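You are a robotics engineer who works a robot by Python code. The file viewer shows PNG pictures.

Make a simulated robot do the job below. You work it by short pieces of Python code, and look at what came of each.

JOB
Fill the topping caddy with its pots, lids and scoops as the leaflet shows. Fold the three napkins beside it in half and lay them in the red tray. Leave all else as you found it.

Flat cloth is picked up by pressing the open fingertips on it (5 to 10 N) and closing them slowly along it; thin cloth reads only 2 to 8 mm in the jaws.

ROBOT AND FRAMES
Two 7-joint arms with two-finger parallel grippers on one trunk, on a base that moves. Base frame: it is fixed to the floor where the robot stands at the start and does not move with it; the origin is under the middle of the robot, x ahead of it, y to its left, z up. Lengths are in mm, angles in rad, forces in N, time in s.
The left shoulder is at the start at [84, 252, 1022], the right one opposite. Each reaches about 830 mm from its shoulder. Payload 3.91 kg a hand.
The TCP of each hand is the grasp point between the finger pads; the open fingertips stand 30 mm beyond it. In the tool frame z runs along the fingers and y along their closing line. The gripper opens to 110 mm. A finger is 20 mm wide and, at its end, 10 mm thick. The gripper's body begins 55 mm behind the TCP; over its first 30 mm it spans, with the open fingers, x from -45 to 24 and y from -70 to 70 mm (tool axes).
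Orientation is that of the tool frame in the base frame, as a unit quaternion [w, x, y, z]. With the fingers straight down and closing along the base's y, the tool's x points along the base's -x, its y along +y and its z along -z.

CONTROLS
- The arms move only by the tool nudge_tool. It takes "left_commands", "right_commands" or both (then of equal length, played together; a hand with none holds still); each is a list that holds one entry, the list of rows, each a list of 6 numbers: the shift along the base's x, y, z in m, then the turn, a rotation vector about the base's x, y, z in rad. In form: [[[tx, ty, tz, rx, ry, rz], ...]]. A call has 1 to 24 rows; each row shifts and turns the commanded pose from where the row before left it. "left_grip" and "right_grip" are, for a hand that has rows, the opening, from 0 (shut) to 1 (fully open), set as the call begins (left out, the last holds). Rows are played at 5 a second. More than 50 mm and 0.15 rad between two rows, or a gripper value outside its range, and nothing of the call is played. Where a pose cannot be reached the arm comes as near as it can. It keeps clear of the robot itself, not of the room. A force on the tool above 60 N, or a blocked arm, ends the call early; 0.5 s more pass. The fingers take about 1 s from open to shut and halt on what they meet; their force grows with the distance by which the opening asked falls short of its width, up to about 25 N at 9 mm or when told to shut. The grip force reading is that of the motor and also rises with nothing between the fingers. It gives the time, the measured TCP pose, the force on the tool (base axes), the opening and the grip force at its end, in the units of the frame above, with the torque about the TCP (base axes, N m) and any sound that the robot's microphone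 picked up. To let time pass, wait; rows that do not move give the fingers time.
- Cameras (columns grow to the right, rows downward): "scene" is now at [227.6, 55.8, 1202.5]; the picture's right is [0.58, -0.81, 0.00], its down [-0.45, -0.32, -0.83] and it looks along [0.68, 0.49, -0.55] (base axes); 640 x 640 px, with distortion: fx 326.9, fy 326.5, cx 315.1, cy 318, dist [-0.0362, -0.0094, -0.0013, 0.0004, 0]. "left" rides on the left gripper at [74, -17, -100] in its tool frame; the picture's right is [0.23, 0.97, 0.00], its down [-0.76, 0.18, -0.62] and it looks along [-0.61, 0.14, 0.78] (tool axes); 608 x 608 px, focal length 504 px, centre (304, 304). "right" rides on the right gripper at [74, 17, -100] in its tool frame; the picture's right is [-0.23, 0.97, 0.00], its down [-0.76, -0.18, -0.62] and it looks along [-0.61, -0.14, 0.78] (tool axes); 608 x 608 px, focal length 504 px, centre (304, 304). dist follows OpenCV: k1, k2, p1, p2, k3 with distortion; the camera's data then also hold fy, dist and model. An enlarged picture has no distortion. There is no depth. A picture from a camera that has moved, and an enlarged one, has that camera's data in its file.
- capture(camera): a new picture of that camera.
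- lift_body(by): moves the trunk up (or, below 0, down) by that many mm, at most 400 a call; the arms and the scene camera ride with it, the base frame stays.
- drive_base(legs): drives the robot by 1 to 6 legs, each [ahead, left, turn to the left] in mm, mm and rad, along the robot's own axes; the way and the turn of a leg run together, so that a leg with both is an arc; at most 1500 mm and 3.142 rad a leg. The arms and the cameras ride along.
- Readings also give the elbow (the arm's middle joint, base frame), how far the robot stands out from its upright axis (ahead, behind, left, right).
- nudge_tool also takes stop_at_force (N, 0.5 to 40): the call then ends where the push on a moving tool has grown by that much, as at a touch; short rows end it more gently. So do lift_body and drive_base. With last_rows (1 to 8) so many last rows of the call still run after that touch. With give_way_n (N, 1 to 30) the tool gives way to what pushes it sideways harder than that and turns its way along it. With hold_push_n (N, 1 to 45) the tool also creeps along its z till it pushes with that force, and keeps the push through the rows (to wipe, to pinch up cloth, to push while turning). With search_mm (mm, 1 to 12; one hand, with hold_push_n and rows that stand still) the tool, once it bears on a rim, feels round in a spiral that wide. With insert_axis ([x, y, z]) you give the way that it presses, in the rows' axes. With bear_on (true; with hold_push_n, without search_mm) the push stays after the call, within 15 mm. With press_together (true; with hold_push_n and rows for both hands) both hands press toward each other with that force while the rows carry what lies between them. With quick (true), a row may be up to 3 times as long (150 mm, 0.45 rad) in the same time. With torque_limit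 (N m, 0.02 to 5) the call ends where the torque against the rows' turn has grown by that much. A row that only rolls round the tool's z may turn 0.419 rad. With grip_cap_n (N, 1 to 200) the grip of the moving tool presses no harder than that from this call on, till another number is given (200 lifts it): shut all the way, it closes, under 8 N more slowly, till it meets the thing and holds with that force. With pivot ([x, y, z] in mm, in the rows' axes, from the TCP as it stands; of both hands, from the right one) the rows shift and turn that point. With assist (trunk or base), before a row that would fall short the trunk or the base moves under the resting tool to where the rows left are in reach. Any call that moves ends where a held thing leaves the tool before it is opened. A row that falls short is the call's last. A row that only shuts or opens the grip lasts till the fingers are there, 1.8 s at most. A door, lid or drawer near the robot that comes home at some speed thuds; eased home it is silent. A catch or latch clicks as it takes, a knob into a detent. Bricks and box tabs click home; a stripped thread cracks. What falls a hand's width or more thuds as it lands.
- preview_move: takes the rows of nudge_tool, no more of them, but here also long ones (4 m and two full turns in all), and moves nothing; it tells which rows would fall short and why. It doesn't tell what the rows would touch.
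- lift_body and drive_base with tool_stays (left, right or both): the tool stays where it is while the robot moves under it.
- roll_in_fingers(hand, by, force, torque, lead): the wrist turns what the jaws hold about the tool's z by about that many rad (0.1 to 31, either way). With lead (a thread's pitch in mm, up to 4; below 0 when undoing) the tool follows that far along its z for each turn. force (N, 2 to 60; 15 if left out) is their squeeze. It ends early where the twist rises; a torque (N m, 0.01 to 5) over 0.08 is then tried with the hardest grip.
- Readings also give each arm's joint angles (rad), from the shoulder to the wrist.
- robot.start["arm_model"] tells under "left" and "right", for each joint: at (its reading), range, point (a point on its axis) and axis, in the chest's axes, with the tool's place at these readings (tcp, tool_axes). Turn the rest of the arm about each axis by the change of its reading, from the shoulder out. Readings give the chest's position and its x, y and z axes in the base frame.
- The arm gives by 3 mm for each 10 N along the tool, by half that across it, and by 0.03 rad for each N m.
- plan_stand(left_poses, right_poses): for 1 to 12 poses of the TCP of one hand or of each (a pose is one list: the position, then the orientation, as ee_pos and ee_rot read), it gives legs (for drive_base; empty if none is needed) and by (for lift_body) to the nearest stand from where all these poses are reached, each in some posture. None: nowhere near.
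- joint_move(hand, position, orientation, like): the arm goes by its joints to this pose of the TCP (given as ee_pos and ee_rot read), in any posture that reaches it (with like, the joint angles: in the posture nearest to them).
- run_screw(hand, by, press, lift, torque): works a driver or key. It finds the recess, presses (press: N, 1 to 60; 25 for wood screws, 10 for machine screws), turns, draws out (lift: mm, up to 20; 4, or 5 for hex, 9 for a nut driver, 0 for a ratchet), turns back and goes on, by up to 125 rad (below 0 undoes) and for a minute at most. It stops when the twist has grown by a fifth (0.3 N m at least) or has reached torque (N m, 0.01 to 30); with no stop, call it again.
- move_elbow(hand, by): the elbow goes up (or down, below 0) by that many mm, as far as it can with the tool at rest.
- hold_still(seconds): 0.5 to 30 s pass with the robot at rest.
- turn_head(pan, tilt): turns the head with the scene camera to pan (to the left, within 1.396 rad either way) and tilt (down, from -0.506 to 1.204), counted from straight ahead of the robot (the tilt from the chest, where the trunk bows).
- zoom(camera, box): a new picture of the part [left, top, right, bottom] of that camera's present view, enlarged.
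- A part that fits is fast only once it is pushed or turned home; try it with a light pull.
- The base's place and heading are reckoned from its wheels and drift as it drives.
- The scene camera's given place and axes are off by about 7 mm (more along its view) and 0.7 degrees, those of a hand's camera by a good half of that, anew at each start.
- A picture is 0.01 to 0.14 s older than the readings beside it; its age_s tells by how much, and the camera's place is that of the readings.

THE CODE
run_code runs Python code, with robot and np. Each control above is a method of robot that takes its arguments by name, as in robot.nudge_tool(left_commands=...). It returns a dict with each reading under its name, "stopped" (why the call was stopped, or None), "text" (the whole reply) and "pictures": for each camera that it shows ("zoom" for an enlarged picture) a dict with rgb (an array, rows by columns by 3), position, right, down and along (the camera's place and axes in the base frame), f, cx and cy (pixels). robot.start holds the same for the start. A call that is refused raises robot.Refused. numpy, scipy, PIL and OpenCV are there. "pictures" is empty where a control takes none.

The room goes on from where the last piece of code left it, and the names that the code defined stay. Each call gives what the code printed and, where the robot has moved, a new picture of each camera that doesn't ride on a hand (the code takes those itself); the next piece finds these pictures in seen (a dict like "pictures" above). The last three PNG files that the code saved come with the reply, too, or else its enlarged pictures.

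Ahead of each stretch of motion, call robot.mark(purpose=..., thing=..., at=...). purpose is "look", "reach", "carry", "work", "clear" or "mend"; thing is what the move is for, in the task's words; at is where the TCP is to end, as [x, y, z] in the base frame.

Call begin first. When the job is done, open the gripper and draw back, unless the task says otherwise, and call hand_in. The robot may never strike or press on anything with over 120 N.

Request:
begin()

```text
The code runs in /workdir/runs/start0.
time_s: 0.0
left_ee_pos: [355.4, 354.1, 1006.7]
left_ee_rot: [-0.001, -0.005, 1.0, -0.002]
left_force: [0.0, 0.0, 0.0]
left_moment: [0.0, 0.0, 0.0]
left_opening: 109.9
left_grip_force: 0.0
left_joint angles: [0.506, 1.962, 0.524, 2.218, 2.133, -1.641, 0.801]
left_elbow: [123.0, 554.0, 1158.9]
right_ee_pos: [457.1, -22.7, 1004.0]
right_ee_rot: [-0.002, 0.0, 1.0, -0.003]
right_force: [0.0, 0.0, 0.0]
right_moment: [0.0, 0.0, 0.0]
right_opening: 109.9
right_grip_force: 0.2
right_joint angles: [2.553, 0.288, -1.51, 1.681, -1.183, 1.7, -1.714]
right_elbow: [387.0, -318.0, 1144.9]
trunk travel left (down, up): [-282.0, 232.0]
robot x, y, heading: [0.5, 1.0, 0.0]
stands out: [500.0, 320.0, 630.0, 380.0]
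chest position: [67.2, 0.1, 1033.3]
chest axes: [[0.8237, 0.0, -0.5671], [0.0, 1.0, 0.0], [0.5671, 0.0, 0.8237]]
head pan, tilt: [0.625, 0.585]
at 0 s; pictures: scene
```

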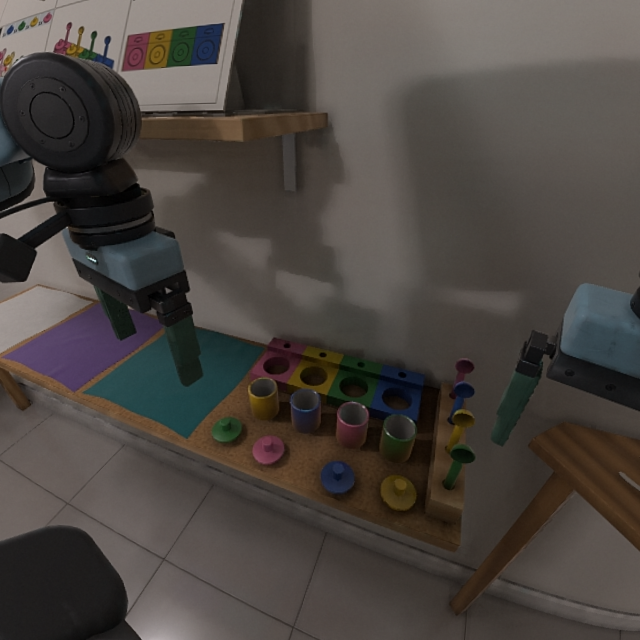

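```python
print(robot.start.keys())
for k,v in robot.start.items():
    if k not in ('pictures','text'): print(k, v)
from PIL import Image
def save(p, name):
    Image.fromarray(p['rgb']).save(name)
for k,v in robot.start['pictures'].items():
    print(k,{a:b for a,b in v.items() if a!='rgb'})
z=robot.zoom(camera='scene', box=[0,0,260,130]); print({a:b for a,b in z['pictures']['zoom'].items() if a!='rgb'}); save(z['pictures']['zoom'],'z1.png')
z=robot.zoom(camera='scene', box=[200,310,490,560]); save(z['pictures']['zoom'],'z2.png')
```

```text
dict_keys(['stopped', 'text', 'time_s', 'left_ee_pos', 'left_ee_rot', 'left_force', 'left_moment', 'left_opening', 'left_grip_force', 'left_joint angles', 'left_elbow', 'right_ee_pos', 'right_ee_rot', 'right_force', 'right_moment', 'right_opening', 'right_grip_force', 'right_joint angles', 'right_elbow', 'trunk travel left (down, up)', 'robot x, y, heading', 'stands out', 'chest position', 'chest axes', 'head pan, tilt', 'pictures', 'arm_model'])
stopped None
time_s 0.0
left_ee_pos [355.4, 354.1, 1006.7]
left_ee_rot [-0.001, -0.005, 1.0, -0.002]
left_force [0.0, 0.0, 0.0]
left_moment [0.0, 0.0, 0.0]
left_opening 109.9
left_grip_force 0.0
left_joint angles [0.506, 1.962, 0.524, 2.218, 2.133, -1.641, 0.801]
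left_elbow [123.0, 554.0, 1158.9]
right_ee_pos [457.1, -22.7, 1004.0]
right_ee_rot [-0.002, 0.0, 1.0, -0.003]
right_force [0.0, 0.0, 0.0]
right_moment [0.0, 0.0, 0.0]
right_opening 109.9
right_grip_force 0.2
right_joint angles [2.553, 0.288, -1.51, 1.681, -1.183, 1.7, -1.714]
right_elbow [387.0, -318.0, 1144.9]
trunk travel left (down, up) [-282.0, 232.0]
robot x, y, heading [0.5, 1.0, 0.0]
stands out [500.0, 320.0, 630.0, 380.0]
chest position [67.2, 0.1, 1033.3]
chest axes [[0.8237, 0.0, -0.5671], [0.0, 1.0, 0.0], [0.5671, 0.0, 0.8237]]
head pan, tilt [0.625, 0.585]
arm_model {'left': {'at': [0.50545, 1.96088, 0.52273, 2.21884, 2.13262, -1.63974, 0.80163], 'range': [[-1.15192, 2.96706], [-0.40143, 2.56563], [-2.56563, 2.56563], [0.03491, 2.51327], [-2.86234, 2.86234], [-2.00713, 2.00713], [-3.00197, 3.00197]], 'point': [[20.0, 182.0, 0.0], [20.0, 252.0, 0.0], [1.6, 344.3, 33.2], [-25.2, 554.1, 135.4], [32.8, 503.0, 203.1], [145.1, 354.8, 298.3], [176.2, 354.6, 253.0]], 'axis': [[0.0, -1.0, 0.0], [0.8749, 0.0, 0.4843], [0.1841, -0.9249, -0.3327], [0.8249, 0.3295, -0.4594], [-0.5373, 0.7097, -0.4558], [-0.5882, -0.7026, -0.4005], [-0.566, 0.0038, 0.8244]], 'slides': [False, False, False, False, False, False, False], 'tcp': [252.6, 354.1, 141.7], 'tool_axes': [[-0.8244, -0.0098, -0.5659], [-0.0059, 0.9999, -0.0087], [0.566, -0.0038, -0.8244]]}, 'right': {'at': [2.55377, 0.28833, -1.50936, 1.68005, -1.18281, 1.6996, -1.71374], 'range': [[-1.15192, 2.96706], [-0.40143, 2.56563], [-2.56563, 2.56563], [0.03491, 2.51327], [-2.86234, 2.86234], [-2.00713, 2.00713], [-3.00197, 3.00197]], 'point': [[20.0, -182.0, 0.0], [20.0, -252.0, 0.0], [73.1, -280.4, 79.6], [200.1, -317.9, 273.6], [221.0, -226.7, 316.1], [231.0, -21.6, 354.1], [261.9, -21.9, 308.6]], 'axis': [[0.0, -1.0, 0.0],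 [0.8321, 0.0, -0.5546], [0.5317, -0.2844, 0.7977], [-0.8402, -0.0589, 0.539], [0.0477, 0.9822, 0.1817], [-0.8179, 0.1429, -0.5573], [0.5625, -0.0052, -0.8268]], 'slides': [False, False, False, False, False, False, False], 'tcp': [337.9, -22.6, 197.0], 'tool_axes': [[-0.8268, 0.0005, -0.5625], [0.0033, 1.0, -0.004], [0.5625, -0.0052, -0.8268]]}}
scene {'position': array([ 227.6,   55.8, 1202.5]), 'right': array([ 0.5845, -0.8114,  0.    ]), 'down': array([-0.4483, -0.323 , -0.8335]), 'along': array([ 0.6763,  0.4872, -0.5525]), 'f': 326.9, 'cx': 315.1, 'cy': 318.0, 'fy': 326.5, 'dist': array([-0.0362, -0.0094, -0.0013,  0.0004,  0.    ]), 'model': 'radial', 'age_s': 0.027}
right {'position': array([ 384.5,   -4. , 1105.3]), 'right': array([ 0.2266,  0.9739, -0.0067]), 'down': array([ 0.7648, -0.1736,  0.6205]), 'along': array([ 0.6032, -0.1458, -0.7842]), 'f': 503.5, 'cx': 304.0, 'cy': 304.0, 'age_s': 0.022}
left {'position': array([ 282.3,  336.6, 1107.4]), 'right': array([-0.2379,  0.9713, -0.004 ]), 'down': array([0.7602, 0.1887, 0.6218]), 'along': array([ 0.6046,  0.1448, -0.7832]), 'f': 503.5, 'cx': 304.0, 'cy': 304.0, 'age_s': 0.045}
{'position': array([ 227.6,   55.8, 1202.5]), 'right': array([ 0.5845, -0.8114,  0.    ]), 'down': array([-0.4483, -0.323 , -0.8335]), 'along': array([ 0.6763,  0.4872, -0.5525]), 'f': 654.0, 'cx': 751.8, 'cy': 888.8, 'age_s': 0.027}
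at 0 s; pictures: z1.png, z2.png
```

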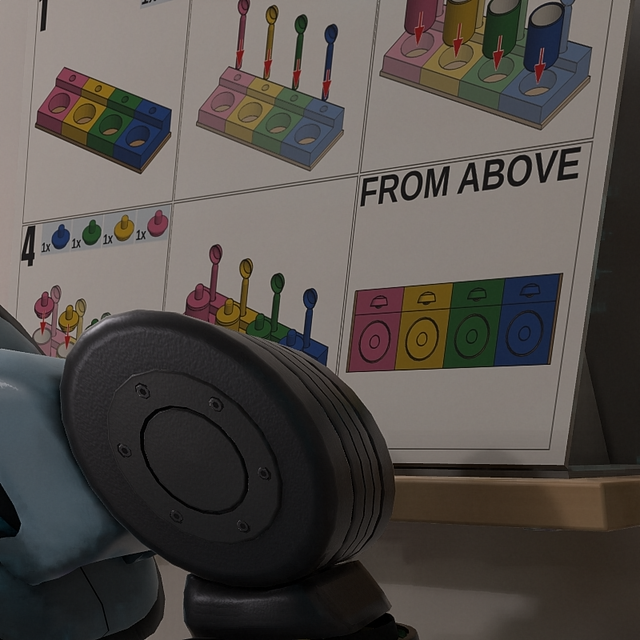

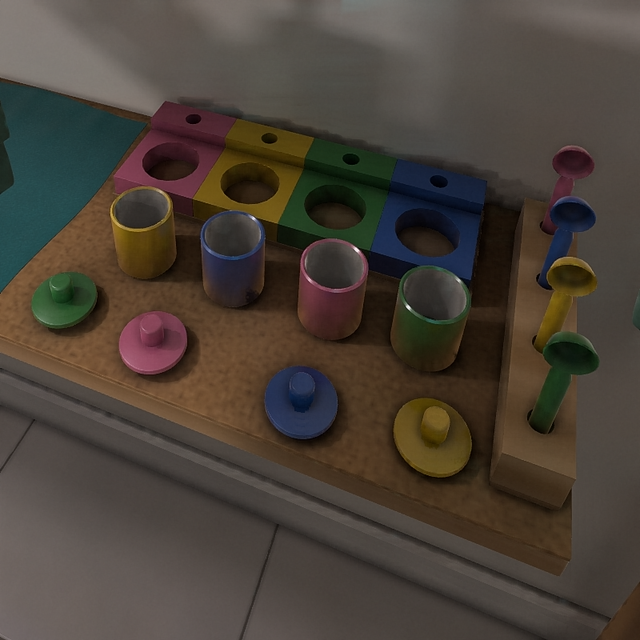

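```python
save(robot.start['pictures']['left'],'l0.png'); save(robot.start['pictures']['right'],'r0.png')
S0=robot.start['pictures']
robot.mark(purpose='look', thing='leaflet', at=[355,354,1007])
r=robot.turn_head(pan=0.95, tilt=0.0)
print(r['text'])
```

```text
time_s: 1.4
left_ee_pos: [355.4, 354.1, 1006.7]
left_ee_rot: [-0.001, -0.005, 1.0, -0.002]
left_force: [0.0, -0.1, 0.0]
left_moment: [0.02, 0.0, 0.0]
left_opening: 109.9
left_grip_force: 0.2
left_joint angles: [0.506, 1.96, 0.524, 2.218, 2.133, -1.641, 0.801]
left_elbow: [123.0, 554.0, 1158.9]
right_ee_pos: [457.1, -22.7, 1004.0]
right_ee_rot: [-0.002, 0.0, 1.0, -0.003]
right_force: [0.0, 0.0, 0.1]
right_moment: [0.01, 0.01, 0.0]
right_opening: 109.9
right_grip_force: 0.0
right_joint angles: [2.553, 0.288, -1.51, 1.681, -1.183, 1.7, -1.714]
right_elbow: [387.0, -318.0, 1144.9]
trunk travel left (down, up): [-282.0, 232.0]
robot x, y, heading: [0.5, 1.0, 0.0]
stands out: [500.0, 320.0, 630.0, 380.0]
chest position: [67.2, 0.1, 1033.3]
chest axes: [[0.8237, 0.0, -0.5671], [0.0, 1.0, 0.0], [0.5671, 0.0, 0.8237]]
head pan, tilt: [0.949, -0.002]
at 1 s; pictures: scene, l0.png, r0.png
```

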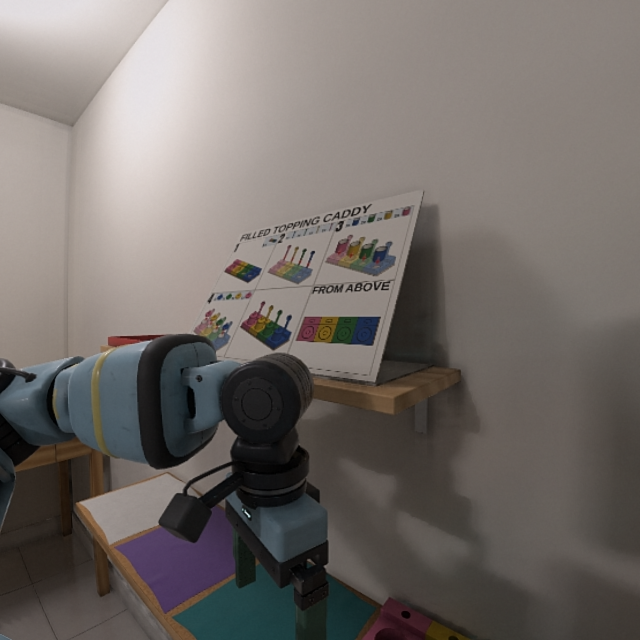

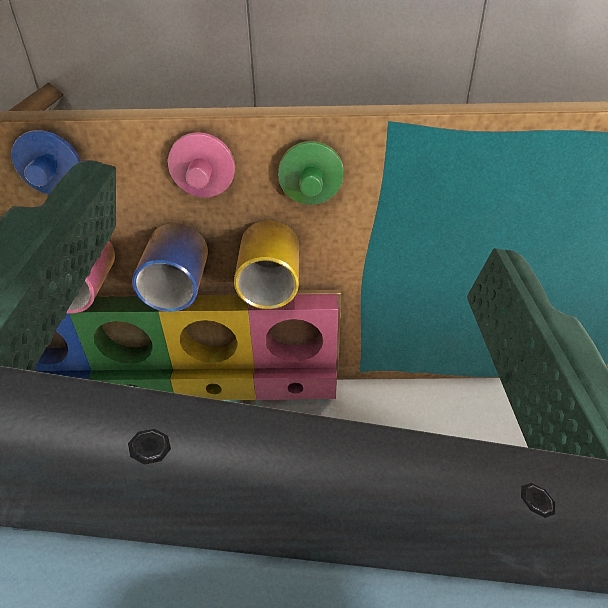

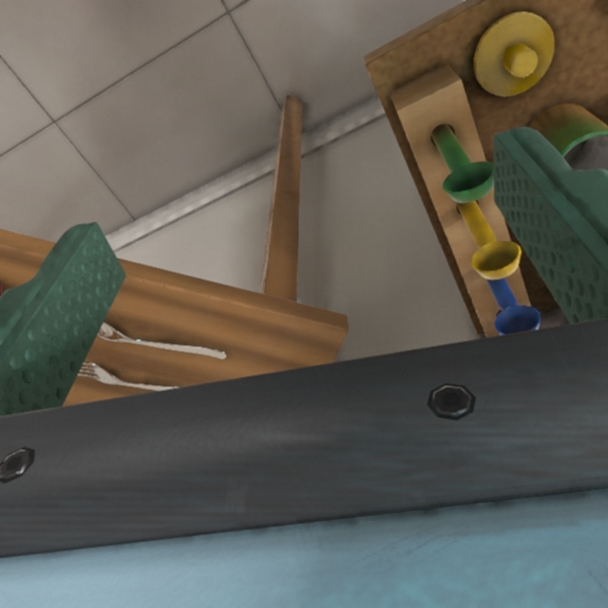

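```python
S1=seen['scene']
z=robot.zoom(camera='scene', box=[190,180,430,400]); save(z['pictures']['zoom'],'z1.png')
z=robot.zoom(camera='scene', box=[215,205,335,305]); save(z['pictures']['zoom'],'z2.png')
z=robot.zoom(camera='scene', box=[290,195,420,385]); save(z['pictures']['zoom'],'z3.png')
```

```text
at 1 s; pictures: z1.png, z2.png, z3.png
```

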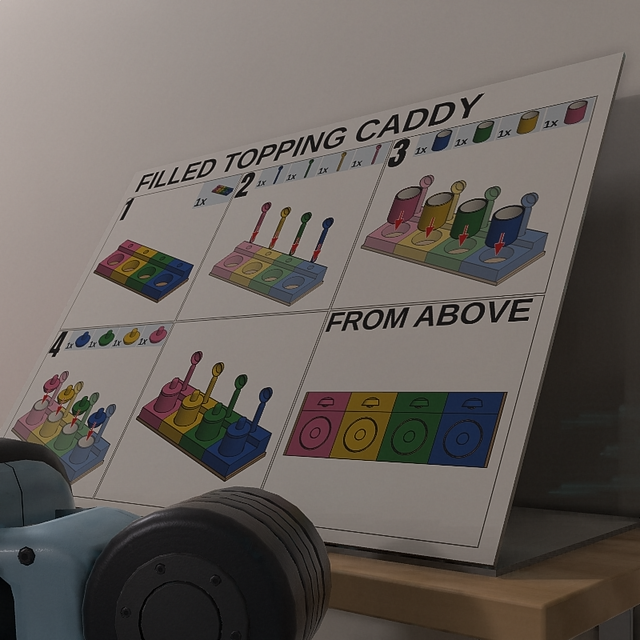

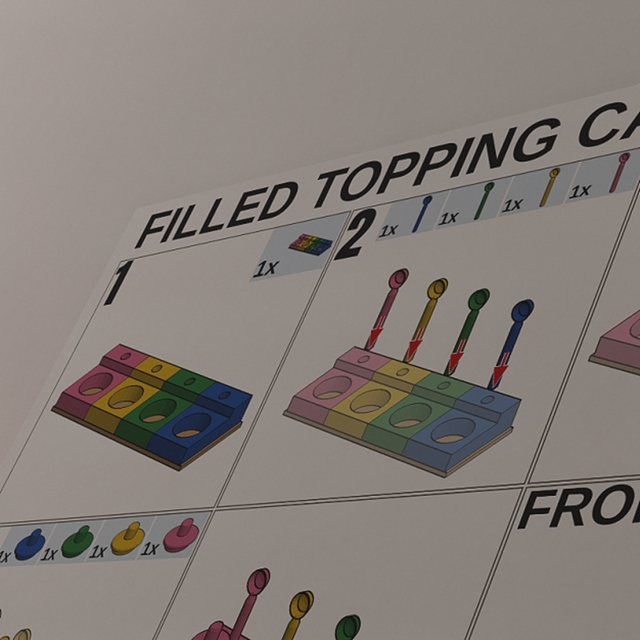

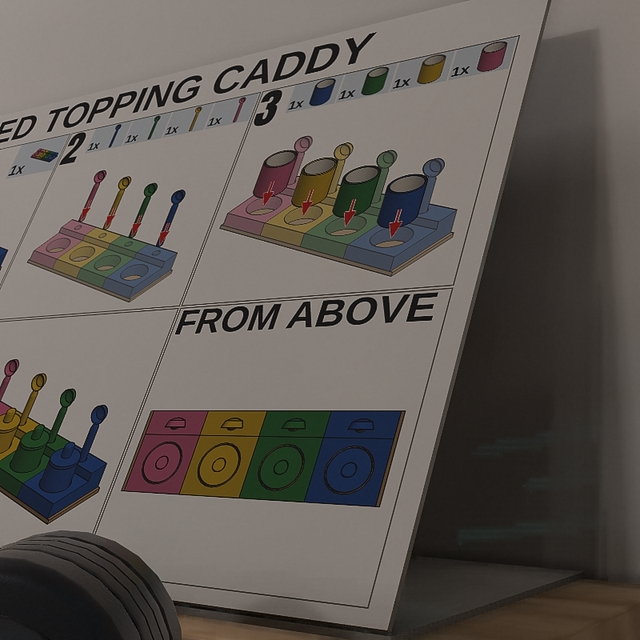

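```python
z=robot.zoom(camera='scene', box=[190,270,300,370]); save(z['pictures']['zoom'],'z1.png')
z=robot.zoom(camera='scene', box=[295,275,400,380]); save(z['pictures']['zoom'],'z2.png')
z=robot.zoom(camera='scene', box=[0,290,240,640]); save(z['pictures']['zoom'],'z3.png')
```

```text
at 1 s; pictures: z1.png, z2.png, z3.png
```

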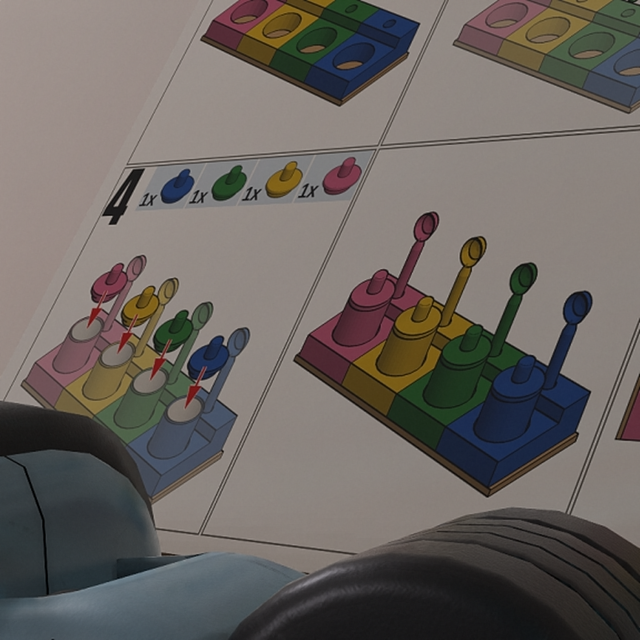

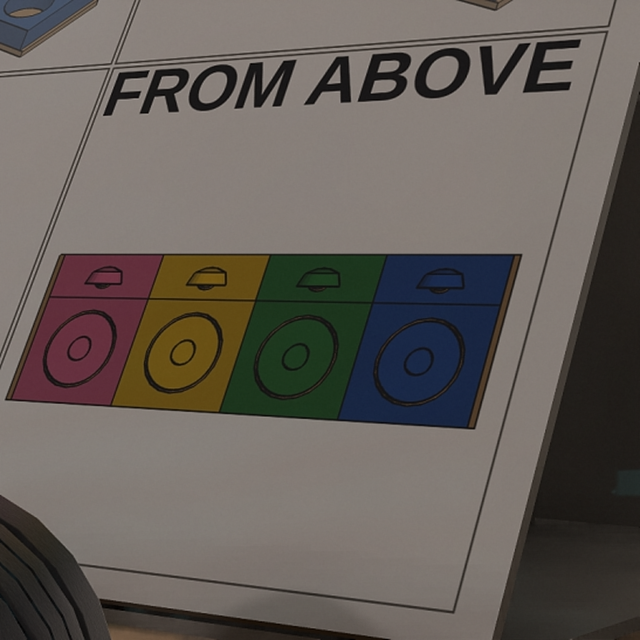

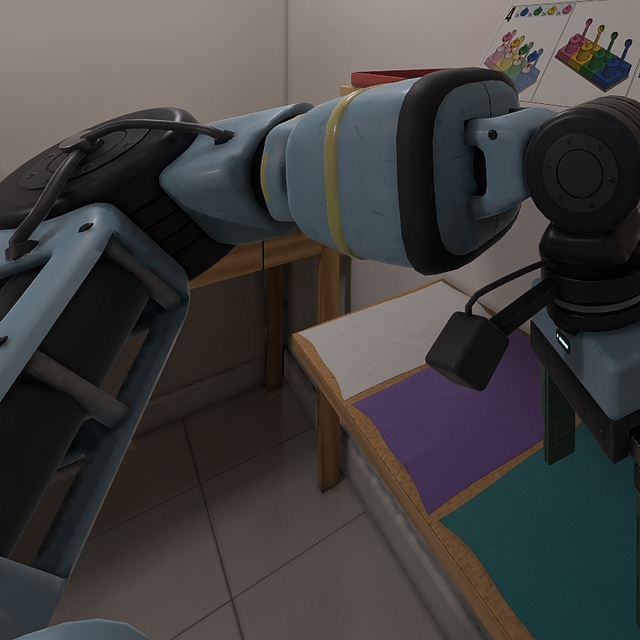

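```python
import cv2
from scipy.spatial.transform import Rotation as Rot
np.set_printoptions(precision=1, suppress=True)
def ray(p,u,v):
    f=p['f']; fy=p.get('fy',f)
    if p.get('dist') is not None:
        K=np.array([[f,0,p['cx']],[0,fy,p['cy']],[0,0,1.]])
        x,y=cv2.undistortPointsIter(np.array([[[u,v]]],float),K,np.array(p['dist'],float),None,None,(cv2.TERM_CRITERIA_COUNT|cv2.TERM_CRITERIA_EPS,50,1e-9))[0,0]
    else:
        x=(u-p['cx'])/f; y=(v-p['cy'])/fy
    d=np.array(p['along'])+x*np.array(p['right'])+y*np.array(p['down'])
    return np.array(p['position'],float), d/np.linalg.norm(d)
def proj(p,X):
    X=np.atleast_2d(np.array(X,float))-np.array(p['position'])
    z=X@np.array(p['along']); x=X@np.array(p['right'])/z; y=X@np.array(p['down'])/z
    if p.get('dist') is not None:
        k1,k2,p1,p2,k3=p['dist']; r2=x*x+y*y; s=1+k1*r2+k2*r2**2+k3*r2**3
        x,y=x*s+2*p1*x*y+p2*(r2+2*x*x), y*s+p1*(r2+2*y*y)+2*p2*x*y
    return np.squeeze(np.stack([p['cx']+p['f']*x, p['cy']+p.get('fy',p['f'])*y],-1))
def onz(p,u,v,z):
    o,d=ray(p,u,v); return o+d*(z-o[2])/d[2]
def tri(*obs):
    A=np.zeros((3,3)); b=np.zeros(3); rs=[ray(*o) for o in obs]
    for o,d in rs:
        M=np.eye(3)-np.outer(d,d); A+=M; b+=M@o
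    X=np.linalg.solve(A,b)
    return X, np.array([np.linalg.norm(np.cross(X-o,d)) for o,d in rs])
def zoom(cam,box,name=None):
    p=robot.zoom(camera=cam,box=box)['pictures']['zoom']
    if name: save(p,name)
    return p
ZL1=zoom('left',[0,90,360,450],'z1.png')
ZR1=zoom('right',[340,0,608,350],'z2.png')
def crop(p,box,name,s=4):
    im=Image.fromarray(p['rgb']).crop(box); im=im.resize((im.width*s,im.height*s),Image.LANCZOS); im.save(name)
crop(S0['scene'],[200,320,490,560],'z3.png',3)
```

```text
at 1 s; pictures: z1.png, z2.png, z3.png
```

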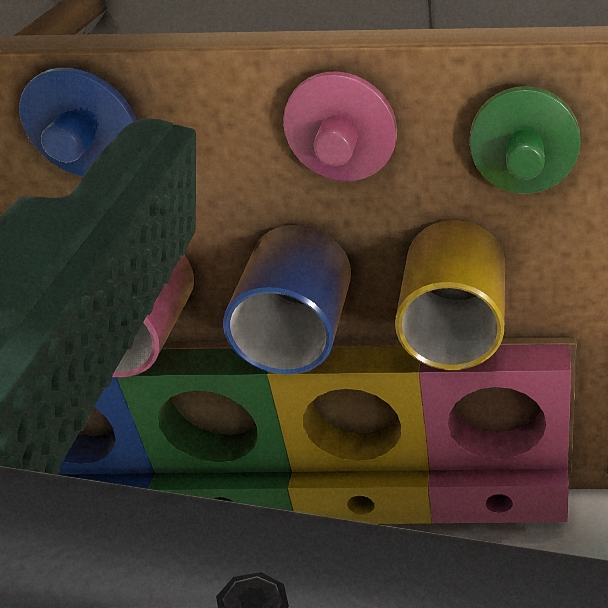

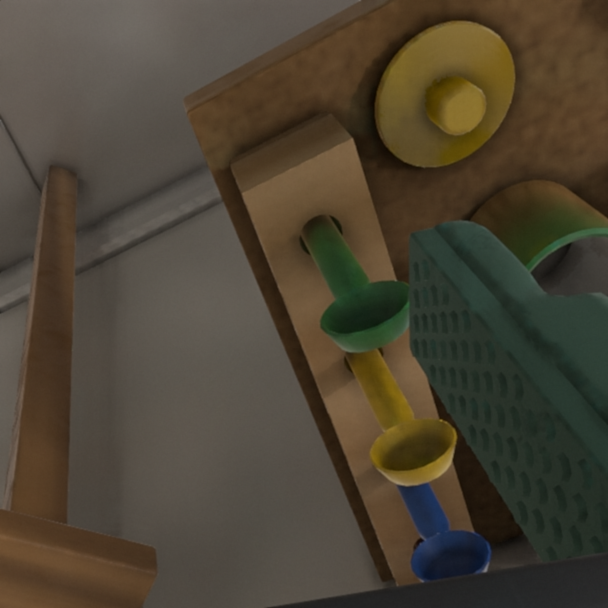

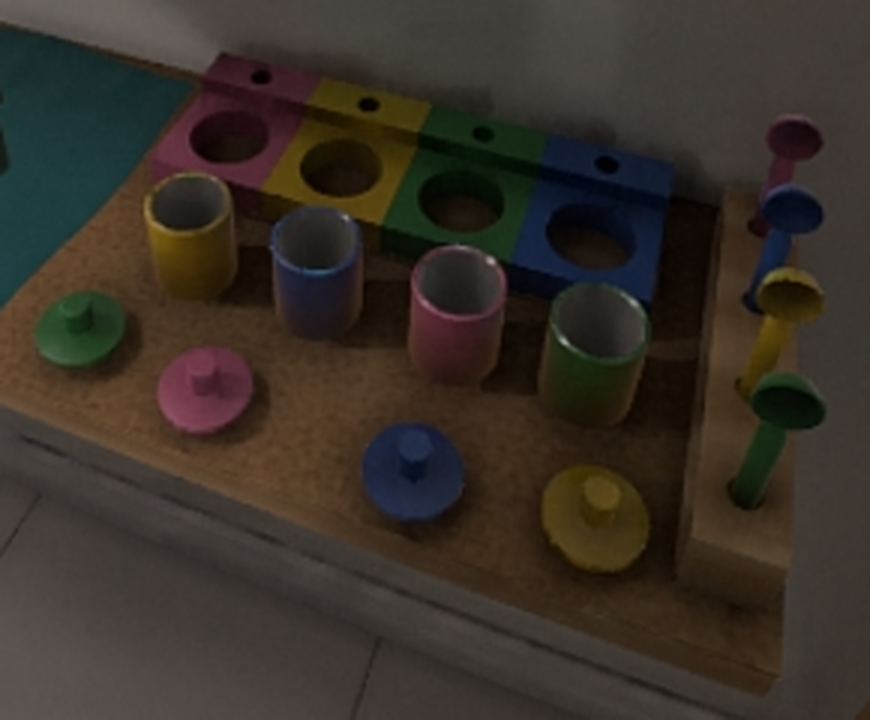

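```python
sc=S0['scene']
def c3(x,y): return (sc,200+x/3,320+y/3)
print('green knob',tri(c3(77,303),(ZL1,525,161)))
print('pink knob',tri(c3(202,361),(ZL1,333,146)))
print('blue knob',tri(c3(414,444),(ZL1,63,140)))
print('yel knob',tri(c3(601,493),(ZR1,462,107)))
print('yel pot top',tri(c3(190,203),(ZL1,450,326)))
print('blue pot top',tri(c3(317,240),(ZL1,280,330)))
print('pink hole',tri(c3(230,136),(ZL1,497,423)))
print('yel hole',tri(c3(341,168),(ZL1,352,424)))
print('green hole',tri(c3(461,201),(ZL1,208,426)))
print('pink sm hole',tri(c3(261,77),(ZL1,499,503)))
print('yel sm hole',tri(c3(368,104),(ZL1,361,505)))
print('table corner',tri(c3(778,672),(ZR1,186,99)))
print('green rack hole',tri(c3(747,492),(ZR1,321,234)))
print('green bowl',tri(c3(790,400),(ZR1,366,312)))
print('yel bowl',tri(c3(791,294),(ZR1,413,447)))
print('blue bowl',tri(c3(792,209),(ZR1,451,553)))
print('teal corner',tri((sc,187,437),(S0['left'],388,122)))
print('teal corner2',tri((sc,264,347),(S0['left'],361,371)))
```

```text
green knob (array([429. , 377.3, 772.3]), array([5., 5.]))
pink knob (array([442.1, 297.8, 771.6]), array([4.9, 4.9]))
blue knob (array([469.1, 186.4, 767.1]), array([4.7, 4.7]))
yel knob (array([481.5, 101.3, 787.2]), array([1.3, 1.3]))
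yel pot top (array([502.6, 360.7, 798.1]), array([4.5, 4.5]))
blue pot top (array([524.8, 286.8, 795.8]), array([4.7, 4.7]))
pink hole (array([577. , 398.7, 774.5]), array([3.7, 3.7]))
yel hole (array([598.2, 324.5, 771.6]), array([4.2, 4.2]))
green hole (array([620. , 249.5, 769.3]), array([4.6, 4.6]))
pink sm hole (array([623.2, 410.7, 787.9]), array([3.3, 3.3]))
yel sm hole (array([645.7, 337.3, 785.2]), array([3.7, 3.7]))
table corner (array([463.5,  13.2, 766.8]), array([0.7, 0.7]))
green rack hole (array([507. ,  49.4, 804.3]), array([1.7, 1.7]))
green bowl (array([504. ,  48.3, 873.5]), array([1.2, 1.2]))
yel bowl (array([552.4,  61.4, 875.9]), array([0.2, 0.2]))
blue bowl (array([598.1,  73.9, 878.4]), array([0.8, 0.8]))
teal corner (array([380.6, 421.9, 746.9]), array([5.2, 5.2]))
teal corner2 (array([620.6, 476.5, 754.5]), array([2.6, 2.6]))
at 1 s; pictures: none, as the robot has not moved
```

```python
th=0.28
N=np.array([np.cos(th),np.sin(th),0]); U=np.array([-np.sin(th),np.cos(th),0]); Z=np.array([0,0,1.])
def T(X): X=np.array(X,float); return np.stack([X@N,X@U,X@Z],-1)
def B(n,u,z): return n*N+u*U+z*Z
def onn(p,u,v,n):
    o,d=ray(p,u,v); return o+d*(n-o@N)/(d@N)
for zt in (750,760):
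    print('zt',zt)
    for nm,(u,v) in dict(front_r=(459,544),back_r=(438,388),teal_fr=(187,437),teal_br=(264,347),teal_fl=(84,392),purple_fr=(74,391),purple_fl=(3,356),back_l=(40,285)).items():
        print(nm,T(onz(sc,u,v,zt)))
    for nm,(u,v) in dict(fl=(0,122),fr=(608,113),bk1=(345,378),bk2=(490,377),teal_fr=(388,122),teal_br=(361,371)).items():
        print('L',nm,T(onz(S0['left'],u,v,zt)))
    for nm,(u,v) in dict(fl=(76,503),bl=(166,473),purp_fl=(115,547),purp_fr=(166,613)).items():
        print('S1',nm,T(onz(S1,u,v,zt)))
for nw in (730,745):
    a=onn(sc,327,113,nw); print('shelf back top',T(a), T(onn(S1,460,369,nw)))
    print('shelf front top',T(onz(sc,245,116,a[2])),T(onz(S1,395,399,a[2])))
    print('bracket bottom',T(onn(sc,290,191,nw)))
Z1=zoom('scene',[80,310,200,380],'z1.png')
```

```text
zt 750
front_r [ 456.7 -119.6  750. ]
back_r [728.1 -80.6 750. ]
teal_fr [475.2 298.9 750. ]
teal_br [729.1 288.3 750. ]
teal_fl [487.6 548.5 750. ]
purple_fr [482.3 569.4 750. ]
purple_fl [497.6 820.8 750. ]
back_l [ 762.6 1078.8  750. ]
L fl [476.   24.8 750. ]
L fr [486.1 450.6 750. ]
L bk1 [746.1 270.9 750. ]
L bk2 [749.9 418.9 750. ]
L teal_fr [486.5 298.3 750. ]
L teal_br [736.4 287.  750. ]
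S1 fl [ 488.2 1072.   750. ]
S1 bl [ 745.2 1060.9  750. ]
S1 purp_fl [490.3 801.2 750. ]
S1 purp_fr [479.6 552.9 750. ]
zt 760
front_r [ 451.8 -117.2  760. ]
back_r [717.2 -79.  760. ]
teal_fr [469.9 292.1 760. ]
teal_br [718.2 281.7 760. ]
teal_fl [482.  536.2 760. ]
purple_fr [476.8 556.6 760. ]
purple_fl [491.8 802.5 760. ]
back_l [ 750.9 1054.7  760. ]
L fl [472.8  31.  760. ]
L fr [482.7 444.9 760. ]
L bk1 [735.4 270.2 760. ]
L bk2 [739.1 414.1 760. ]
L teal_fr [483.1 296.9 760. ]
L teal_br [726.  285.8 760. ]
S1 fl [ 483.  1051.4  760. ]
S1 bl [ 735.  1040.5  760. ]
S1 purp_fl [485.  785.9 760. ]
S1 purp_fr [474.5 542.5 760. ]
shelf back top [ 730.   151.4 1192.9] [ 730.   148.6 1186. ]
shelf front top [ 581.5  192.9 1192.9] [ 478.5  136.9 1192.9]
bracket bottom [ 730.   210.8 1085.6]
shelf back top [ 745.   156.2 1192.6] [ 745.   152.4 1183.8]
shelf front top [ 592.   199.  1192.6] [ 479.6  137.4 1192.6]
bracket bottom [ 745.   217.5 1082. ]
at 1 s; pictures: z1.png
```

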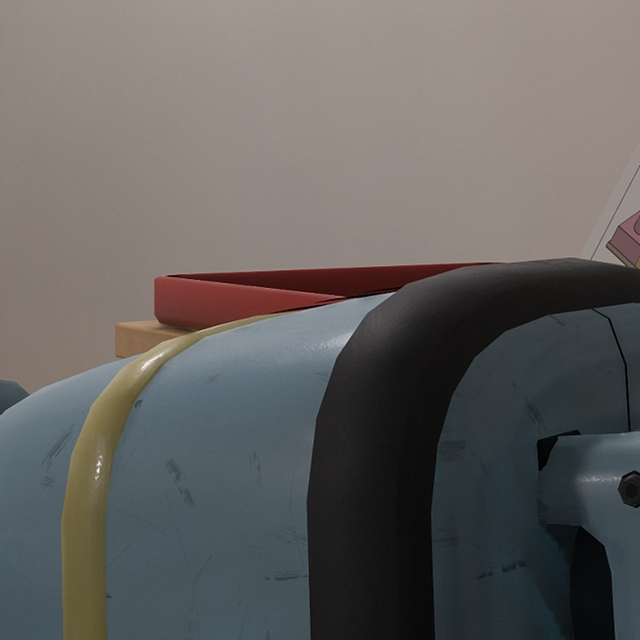

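```python
def q2R(q): return Rot.from_quat([q[1],q[2],q[3],q[0]])
def R2q(R): x,y,z,w=R.as_quat(); return [w,x,y,z]
def Rt(tilt_deg,yaw_deg=0,roll_deg=0):
    a=np.radians(tilt_deg)
    z=N*np.sin(a)-Z*np.cos(a); y=U; x=np.cross(y,z)
    R=Rot.from_matrix(np.stack([x,y,z],1))
    return Rot.from_rotvec(Z*np.radians(yaw_deg))*Rot.from_rotvec(N*np.radians(roll_deg))*R
last=r
def pose(h,rr=None):
    rr=rr or last
    return np.array(rr[h+'_ee_pos'],float), q2R(rr[h+'_ee_rot'])
def rows_between(P):
    out=[]
    for (p0,R0),(p1,R1) in zip(P[:-1],P[1:]):
        out.append(list((p1-p0)/1000)+list((R1*R0.inv()).as_rotvec()))
    return [[float(x) for x in row] for row in out]
p,R=pose('left')
W=[(p,R),(B(443,-93,908),Rt(35)),(B(489,-93,842),Rt(35)),(B(489,-93,910),Rt(35)),(B(703,62,910),Rt(35)),(B(703,62,842),Rt(35)),(B(640,-93,842),Rt(35)),(B(703,-15,842),Rt(35)),(B(703,222,842),Rt(35)),(B(665,222,830),Rt(15)),(B(665,-15,850),Rt(0)),(B(490,-40,790),Rt(0))]
pv=robot.preview_move(left_commands=[rows_between(W)])
print(pv)
```

```text
{'stopped': None, 'text': 'left hand would fall short: row 1, 2, 3, 4, 6, 7, 10, 11 (row 1: joint 2 at its end (1 is at the shoulder); short by 96.0 mm and 0.175 rad; another posture of the arm reaches the last pose; with assist the robot looks for a place from which the rows are in reach)', 'left hand would fall short': 'row 1, 2, 3, 4, 6, 7, 10, 11 (row 1: joint 2 at its end (1 is at the shoulder); short by 96.0 mm and 0.175 rad; another posture of the arm reaches the last pose; with assist the robot looks for a place from which the rows are in reach)', 'pictures': {}}
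at 1 s; pictures: scene
```

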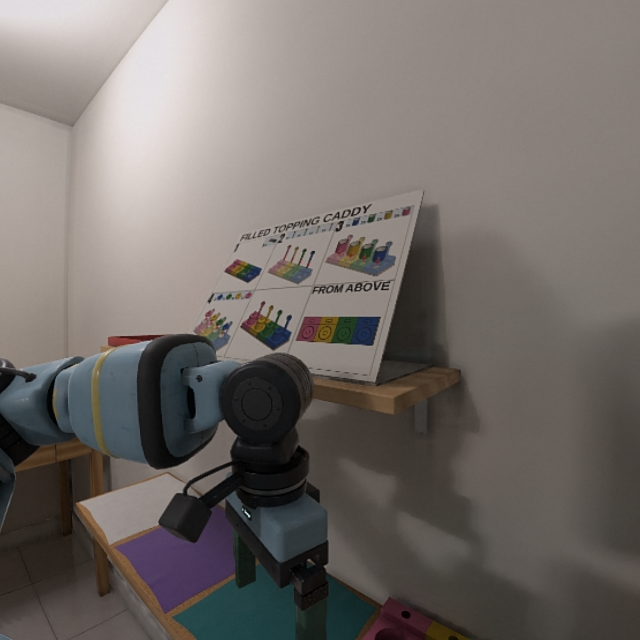

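```python
AM=robot.start['arm_model']
def chest(rr=None):
    rr=rr or last
    return np.array(rr['chest position'],float), np.array(rr['chest axes'],float).T
def fk(h,q,ch=None):
    m=AM[h]; c,C=ch or chest()
    Rm=np.eye(3); t=np.zeros(3); pts=[]; axs=[]
    for i in range(7):
        p=np.array(m['point'][i]); a=np.array(m['axis'][i]); a=a/np.linalg.norm(a)
        pts.append(Rm@p+t); axs.append(Rm@a)
        Ri=Rot.from_rotvec(a*(q[i]-m['at'][i])).as_matrix()
        t=t+Rm@(p-Ri@p); Rm=Rm@Ri
    tcp=Rm@np.array(m['tcp'])+t; A=Rm@np.array(m['tool_axes']).T
    return c+C@tcp, Rot.from_matrix(C@A), np.array(pts)@C.T+c, np.array(axs)@C.T
for h in ('left','right'):
    p,R,pts,axs=fk(h,last[h+'_joint angles']); print(h,p,np.round(R2q(R),3)); print(T(pts))
def P(n,u,z,t=0,yaw=0,roll=0): return list(map(float,B(n,u,z)))+list(map(float,R2q(Rt(t,yaw,roll))))
poses=[P(443,-93,908,35),P(489,-93,842,35),P(640,-93,842,35),P(703,-15,842,35),P(703,222,842,35),P(703,222,910,35),P(665,222,830,15),P(665,-15,850,0),P(490,-40,790,0),P(515,240,790,0)]
print(robot.plan_stand(right_poses=poses))
print(robot.plan_stand(left_poses=poses))
p,R=pose('right')
W=[(p,R),(B(443,-93,908),Rt(35)),(B(489,-93,842),Rt(35)),(B(489,-93,910),Rt(35)),(B(703,62,910),Rt(35)),(B(703,62,842),Rt(35)),(B(640,-93,842),Rt(35)),(B(703,-15,842),Rt(35)),(B(703,222,842),Rt(35)),(B(665,222,830),Rt(15)),(B(665,-15,850),Rt(0)),(B(490,-40,790),Rt(0))]
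print(robot.preview_move(right_commands=[rows_between(W)])['text'])
```

```text
left [ 355.7  354.3 1007.3] [-0. -0.  1. -0.]
[[ 130.7  151.9 1022. ]
 [ 150.1  219.2 1022. ]
 [ 179.1  306.9 1059.7]
 [ 271.5  498.7 1158.9]
 [ 340.2  425.8 1182. ]
 [ 440.   243.  1197.2]
 [ 440.   242.8 1142.3]]
right [ 457.   -22.6 1003.3] [-0. -0.  1. -0.]
[[  30.1 -197.9 1022. ]
 [  10.8 -265.2 1022. ]
 [  88.4 -317.  1057.3]
 [ 284.4 -412.4 1144.9]
 [ 349.3 -336.  1168. ]
 [ 434.4 -147.1 1193.4]
 [ 434.  -147.3 1138.4]]
{'stopped': None, 'text': 'legs: [[75.0, 450.0, 0.0]]\nby: 0.0', 'legs': [[75.0, 450.0, 0.0]], 'by': 0.0, 'pictures': {}}
{'stopped': None, 'text': 'legs: [[0.0, 0.0, -0.262]]\nby: 0.0', 'legs': [[0.0, 0.0, -0.262]], 'by': 0.0, 'pictures': {}}
right hand would fall short: row 4, 5, 6, 7, 8, 9, 10, 11 (row 4: the arm would meet the robot's body; short by 99.0 mm and 0.0 rad; another posture of the arm reaches the last pose; with assist the robot looks for a place from which the rows are in reach)
at 1 s; pictures: scene
```

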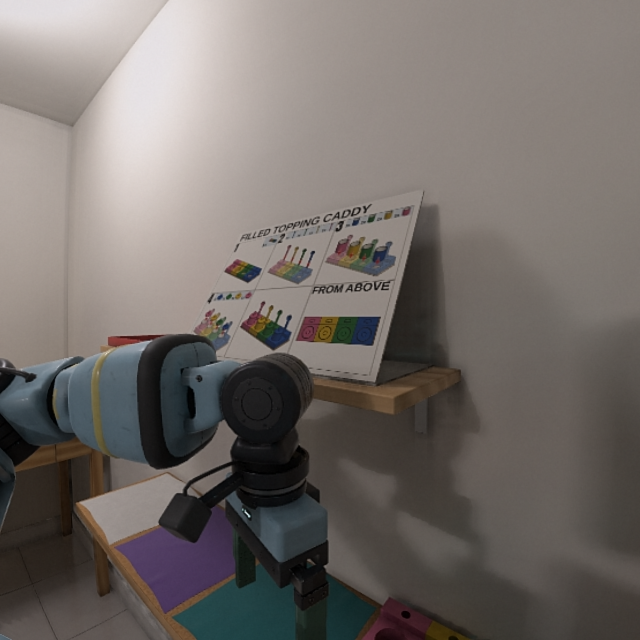

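```python
def ik(h,q0,p,R,ch,it=60,qref=None):
    q=np.array(q0,float); lo,hi=np.array(AM[h]['range']).T
    for _ in range(it):
        pp,RR,pts,axs=fk(h,q,ch)
        e=np.r_[(p-pp)/300,(R*RR.inv()).as_rotvec()]
        if np.linalg.norm(e)<1e-4: break
        J=np.r_[np.cross(axs,pp-pts).T/300,axs.T]
        w=np.ones(7); mid=(lo+hi)/2
        w=np.clip(np.minimum(q-lo,hi-q)/0.4,0.02,1)
        Jw=J*w
        dq=w*(Jw.T@np.linalg.solve(Jw@Jw.T+1e-4*np.eye(6),e))
        dq*=min(1,0.2/np.abs(dq).max())
        q=np.clip(q+dq,lo,hi)
    pp,RR,pts,axs=fk(h,q,ch)
    return q,np.linalg.norm(p-pp),pts
def chest_at(n,u,head,dz=0):
    c,C=chest(); Rz=Rot.from_rotvec(Z*head).as_matrix()
    return B(n,u,0)+Rz@(np.array([67.2,0,1033.3+dz])), Rz@np.array([[0.8237,0,-0.5671],[0,1,0],[0.5671,0,0.8237]]).T
def interp(a,b,s):
    return a[0]+(b[0]-a[0])*s, Rot.from_rotvec((b[1]*a[1].inv()).as_rotvec()*s)*a[1]
def simpath(h,q,W,ch,verbose=True):
    for a,b in zip(W[:-1],W[1:]):
        for s in np.linspace(0,1,9)[1:]:
            q,e,pts=ik(h,q,*interp(a,b,s),ch)
        if verbose: print(T(b[0]),'err %.1f'%e,np.array2string(q,precision=2),'elb',T(pts[3]),'wr',T(pts[5]))
    return q
q=np.array(last['right_joint angles']); p,R=pose('right')
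for s in np.linspace(0,1,11):
    ch=chest_at(30*s,250*s,0.28*s); q,e,pts=ik('right',q,p,R,ch)
print(np.array2string(q,precision=2),e,T(pts[3]))
W=[(p,R),(B(450,-93,898),Rt(35)),(B(489,-93,842),Rt(35)),(B(489,-93,910),Rt(35)),(B(703,62,910),Rt(35)),(B(703,62,842),Rt(35)),(B(640,-93,842),Rt(35)),(B(703,-15,842),Rt(35)),(B(703,222,842),Rt(35)),(B(665,222,830),Rt(15)),(B(665,222,850),Rt(0)),(B(665,-15,850),Rt(0)),(B(490,-40,790),Rt(0)),(B(515,240,790),Rt(0))]
q=simpath('right',q,W,ch)
```

```text
[ 2.75  1.33 -1.66  2.02 -1.23  1.93 -2.12] 0.0111685572807322 [ 205.1 -318.5 1077.8]
[450. -93. 898.] err 10.1 [ 2.2   1.55 -1.46  2.51 -1.97  1.32 -2.1 ] elb [ 151.  -334.  1026.4] wr [ 348.5  -98.6 1055. ]
[489. -93. 842.] err 0.0 [ 1.95  1.45 -1.43  2.42 -2.18  1.21 -2.06] elb [ 181.5 -329.  1010.8] wr [380.  -93.  997.7]
[489. -93. 910.] err 0.0 [ 2.09  1.44 -1.31  2.41 -1.95  1.35 -2.14] elb [ 184.9 -328.4 1023.7] wr [ 380.   -93.  1065.7]
[703.  62. 910.] err 0.0 [ 2.13  0.63 -1.38  1.61 -2.1   1.39 -2.16] elb [ 400.5 -173.2 1015.6] wr [ 594.    62.  1065.7]
[703.  62. 842.] err 0.0 [ 2.03  0.63 -1.43  1.62 -2.2   1.29 -2.11] elb [ 396.9 -175.1  984. ] wr [594.   62.  997.7]
[640. -93. 842.] err 0.0 [ 1.98  1.1  -1.4   1.87 -2.1   1.17 -2.29] elb [ 289.3 -284.8  993. ] wr [531.  -93.  997.7]
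[703. -15. 842.] err 0.0 [ 2.01  0.8  -1.42  1.64 -2.15  1.21 -2.24] elb [ 364.  -220.4  986.4] wr [594.  -15.  997.7]
[703. 222. 842.] err 0.0 [ 2.05  0.22 -1.46  1.39 -2.27  1.38 -1.95] elb [442.7 -46.6 984.4] wr [594.  222.  997.7]
[665. 222. 830.] err 0.0 [ 2.04  0.18 -1.39  1.28 -1.97  1.56 -2.08] elb [444.2 -32.8 984.3] wr [ 615.8  222.  1013.6]
[665. 222. 850.] err 0.0 [ 2.09  0.06 -1.34  0.96 -1.77  1.71 -2.27] elb [ 447.1    6.6 1002.6] wr [ 665.  222. 1040.]
[665. -15. 850.] err 0.0 [ 2.05  0.61 -1.3   1.27 -1.73  1.73 -2.51] elb [ 401.6 -169.4  995.2] wr [ 665.  -15. 1040.]
[490. -40. 790.] err 0.0 [ 1.82  1.06 -1.28  2.06 -1.73  1.63 -2.16] elb [ 293.7 -277.7  965.4] wr [490. -40. 980.]
[515. 240. 790.] err 0.0 [ 1.91  0.25 -1.38  1.69 -1.81  1.72 -1.74] elb [433.7 -55.3 942. ] wr [515. 240. 980.]
at 1 s; pictures: none, as the robot has not moved
```

```python
robot.mark(purpose='reach', thing='green scoop', at=[457,-23,1004])
last=robot.drive_base(legs=[[-25,250,0.27]], tool_stays='right')
print(last['text'])
last=robot.turn_head(pan=-0.35, tilt=0.8)
print(last['head pan, tilt'])
S2=robot.capture(camera='scene')['pictures']['scene']
R2=robot.capture(camera='right')['pictures']['right']; L2=robot.capture(camera='left')['pictures']['left']
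save(R2,'r.png'); save(L2,'l.png')
```

```text
time_s: 7.1
left_ee_pos: [182.3, 685.2, 1006.9]
left_ee_rot: [-0.001, -0.147, 0.989, -0.002]
left_force: [-0.5, 0.2, -0.1]
left_moment: [-0.03, -0.08, 0.0]
left_opening: 109.9
left_grip_force: 0.1
left_joint angles: [0.504, 1.96, 0.522, 2.218, 2.133, -1.639, 0.801]
left_elbow: [-97.0, 811.9, 1159.0]
right_ee_pos: [460.2, -12.9, 1004.2]
right_ee_rot: [-0.004, -0.007, 1.0, -0.002]
right_force: [-0.2, 0.0, -0.2]
right_moment: [-0.01, -0.02, 0.0]
right_opening: 109.9
right_grip_force: 0.1
right_joint angles: [2.587, 1.276, -1.511, 1.948, -1.271, 1.951, -2.136]
right_elbow: [288.9, -237.9, 1074.1]
trunk travel left (down, up): [-282.0, 232.0]
robot x, y, heading: [-58.6, 246.8, 0.289]
stands out: [480.0, 320.0, 630.0, 630.0]
chest position: [5.3, 264.2, 1033.2]
chest axes: [[0.7904, 0.2323, -0.5669], [-0.2817, 0.9595, 0.0004], [0.544, 0.1594, 0.8238]]
head pan, tilt: [0.949, -0.002]
[-0.353, 0.799]
at 9 s; pictures: scene, r.png, l.png
```

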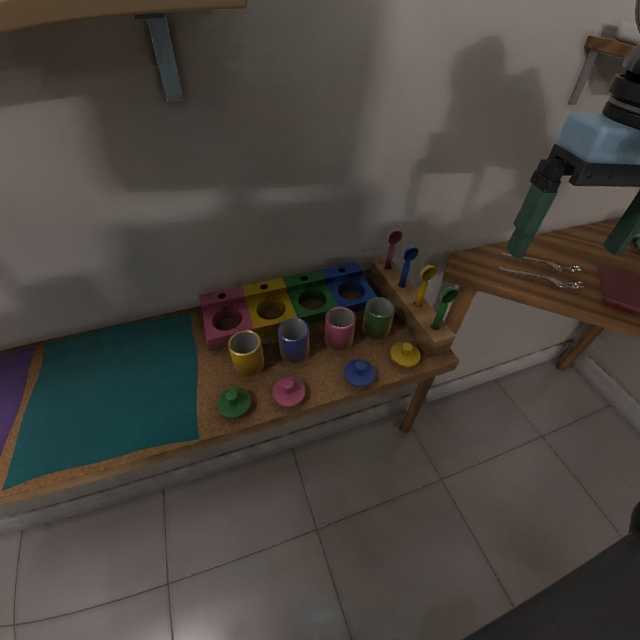

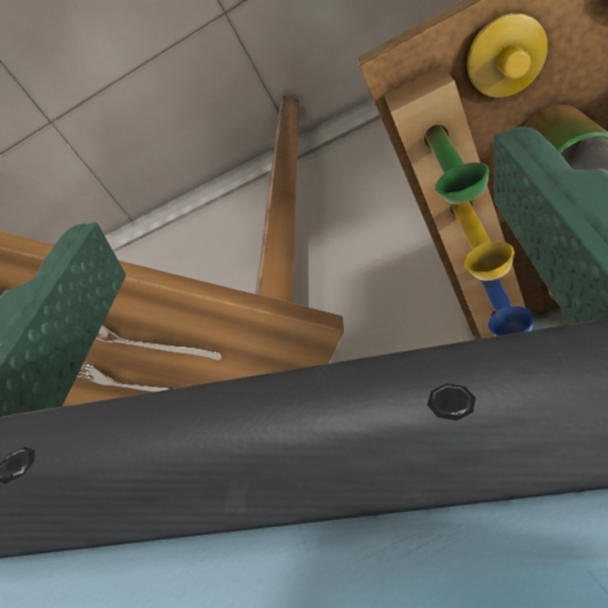

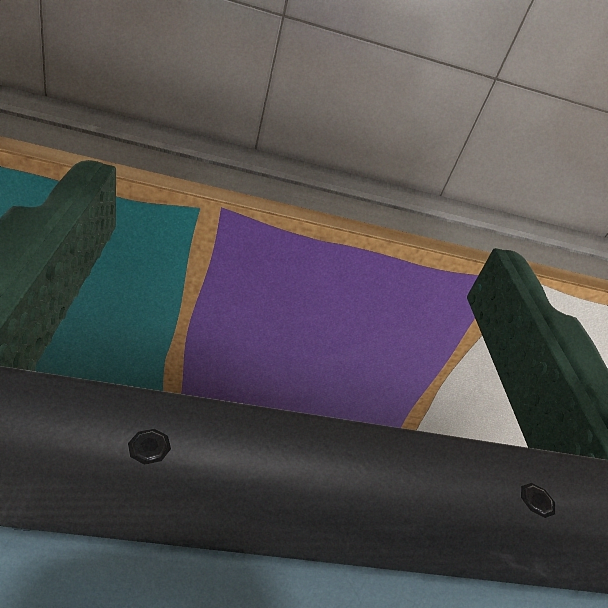

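```python
ZA=zoom('scene',[190,260,330,420],'z1.png')
ZB=zoom('scene',[315,225,470,395],'z2.png')
ZC=zoom('right',[350,0,608,340],'z3.png')
```

```text
at 9 s; pictures: z1.png, z2.png, z3.png
```

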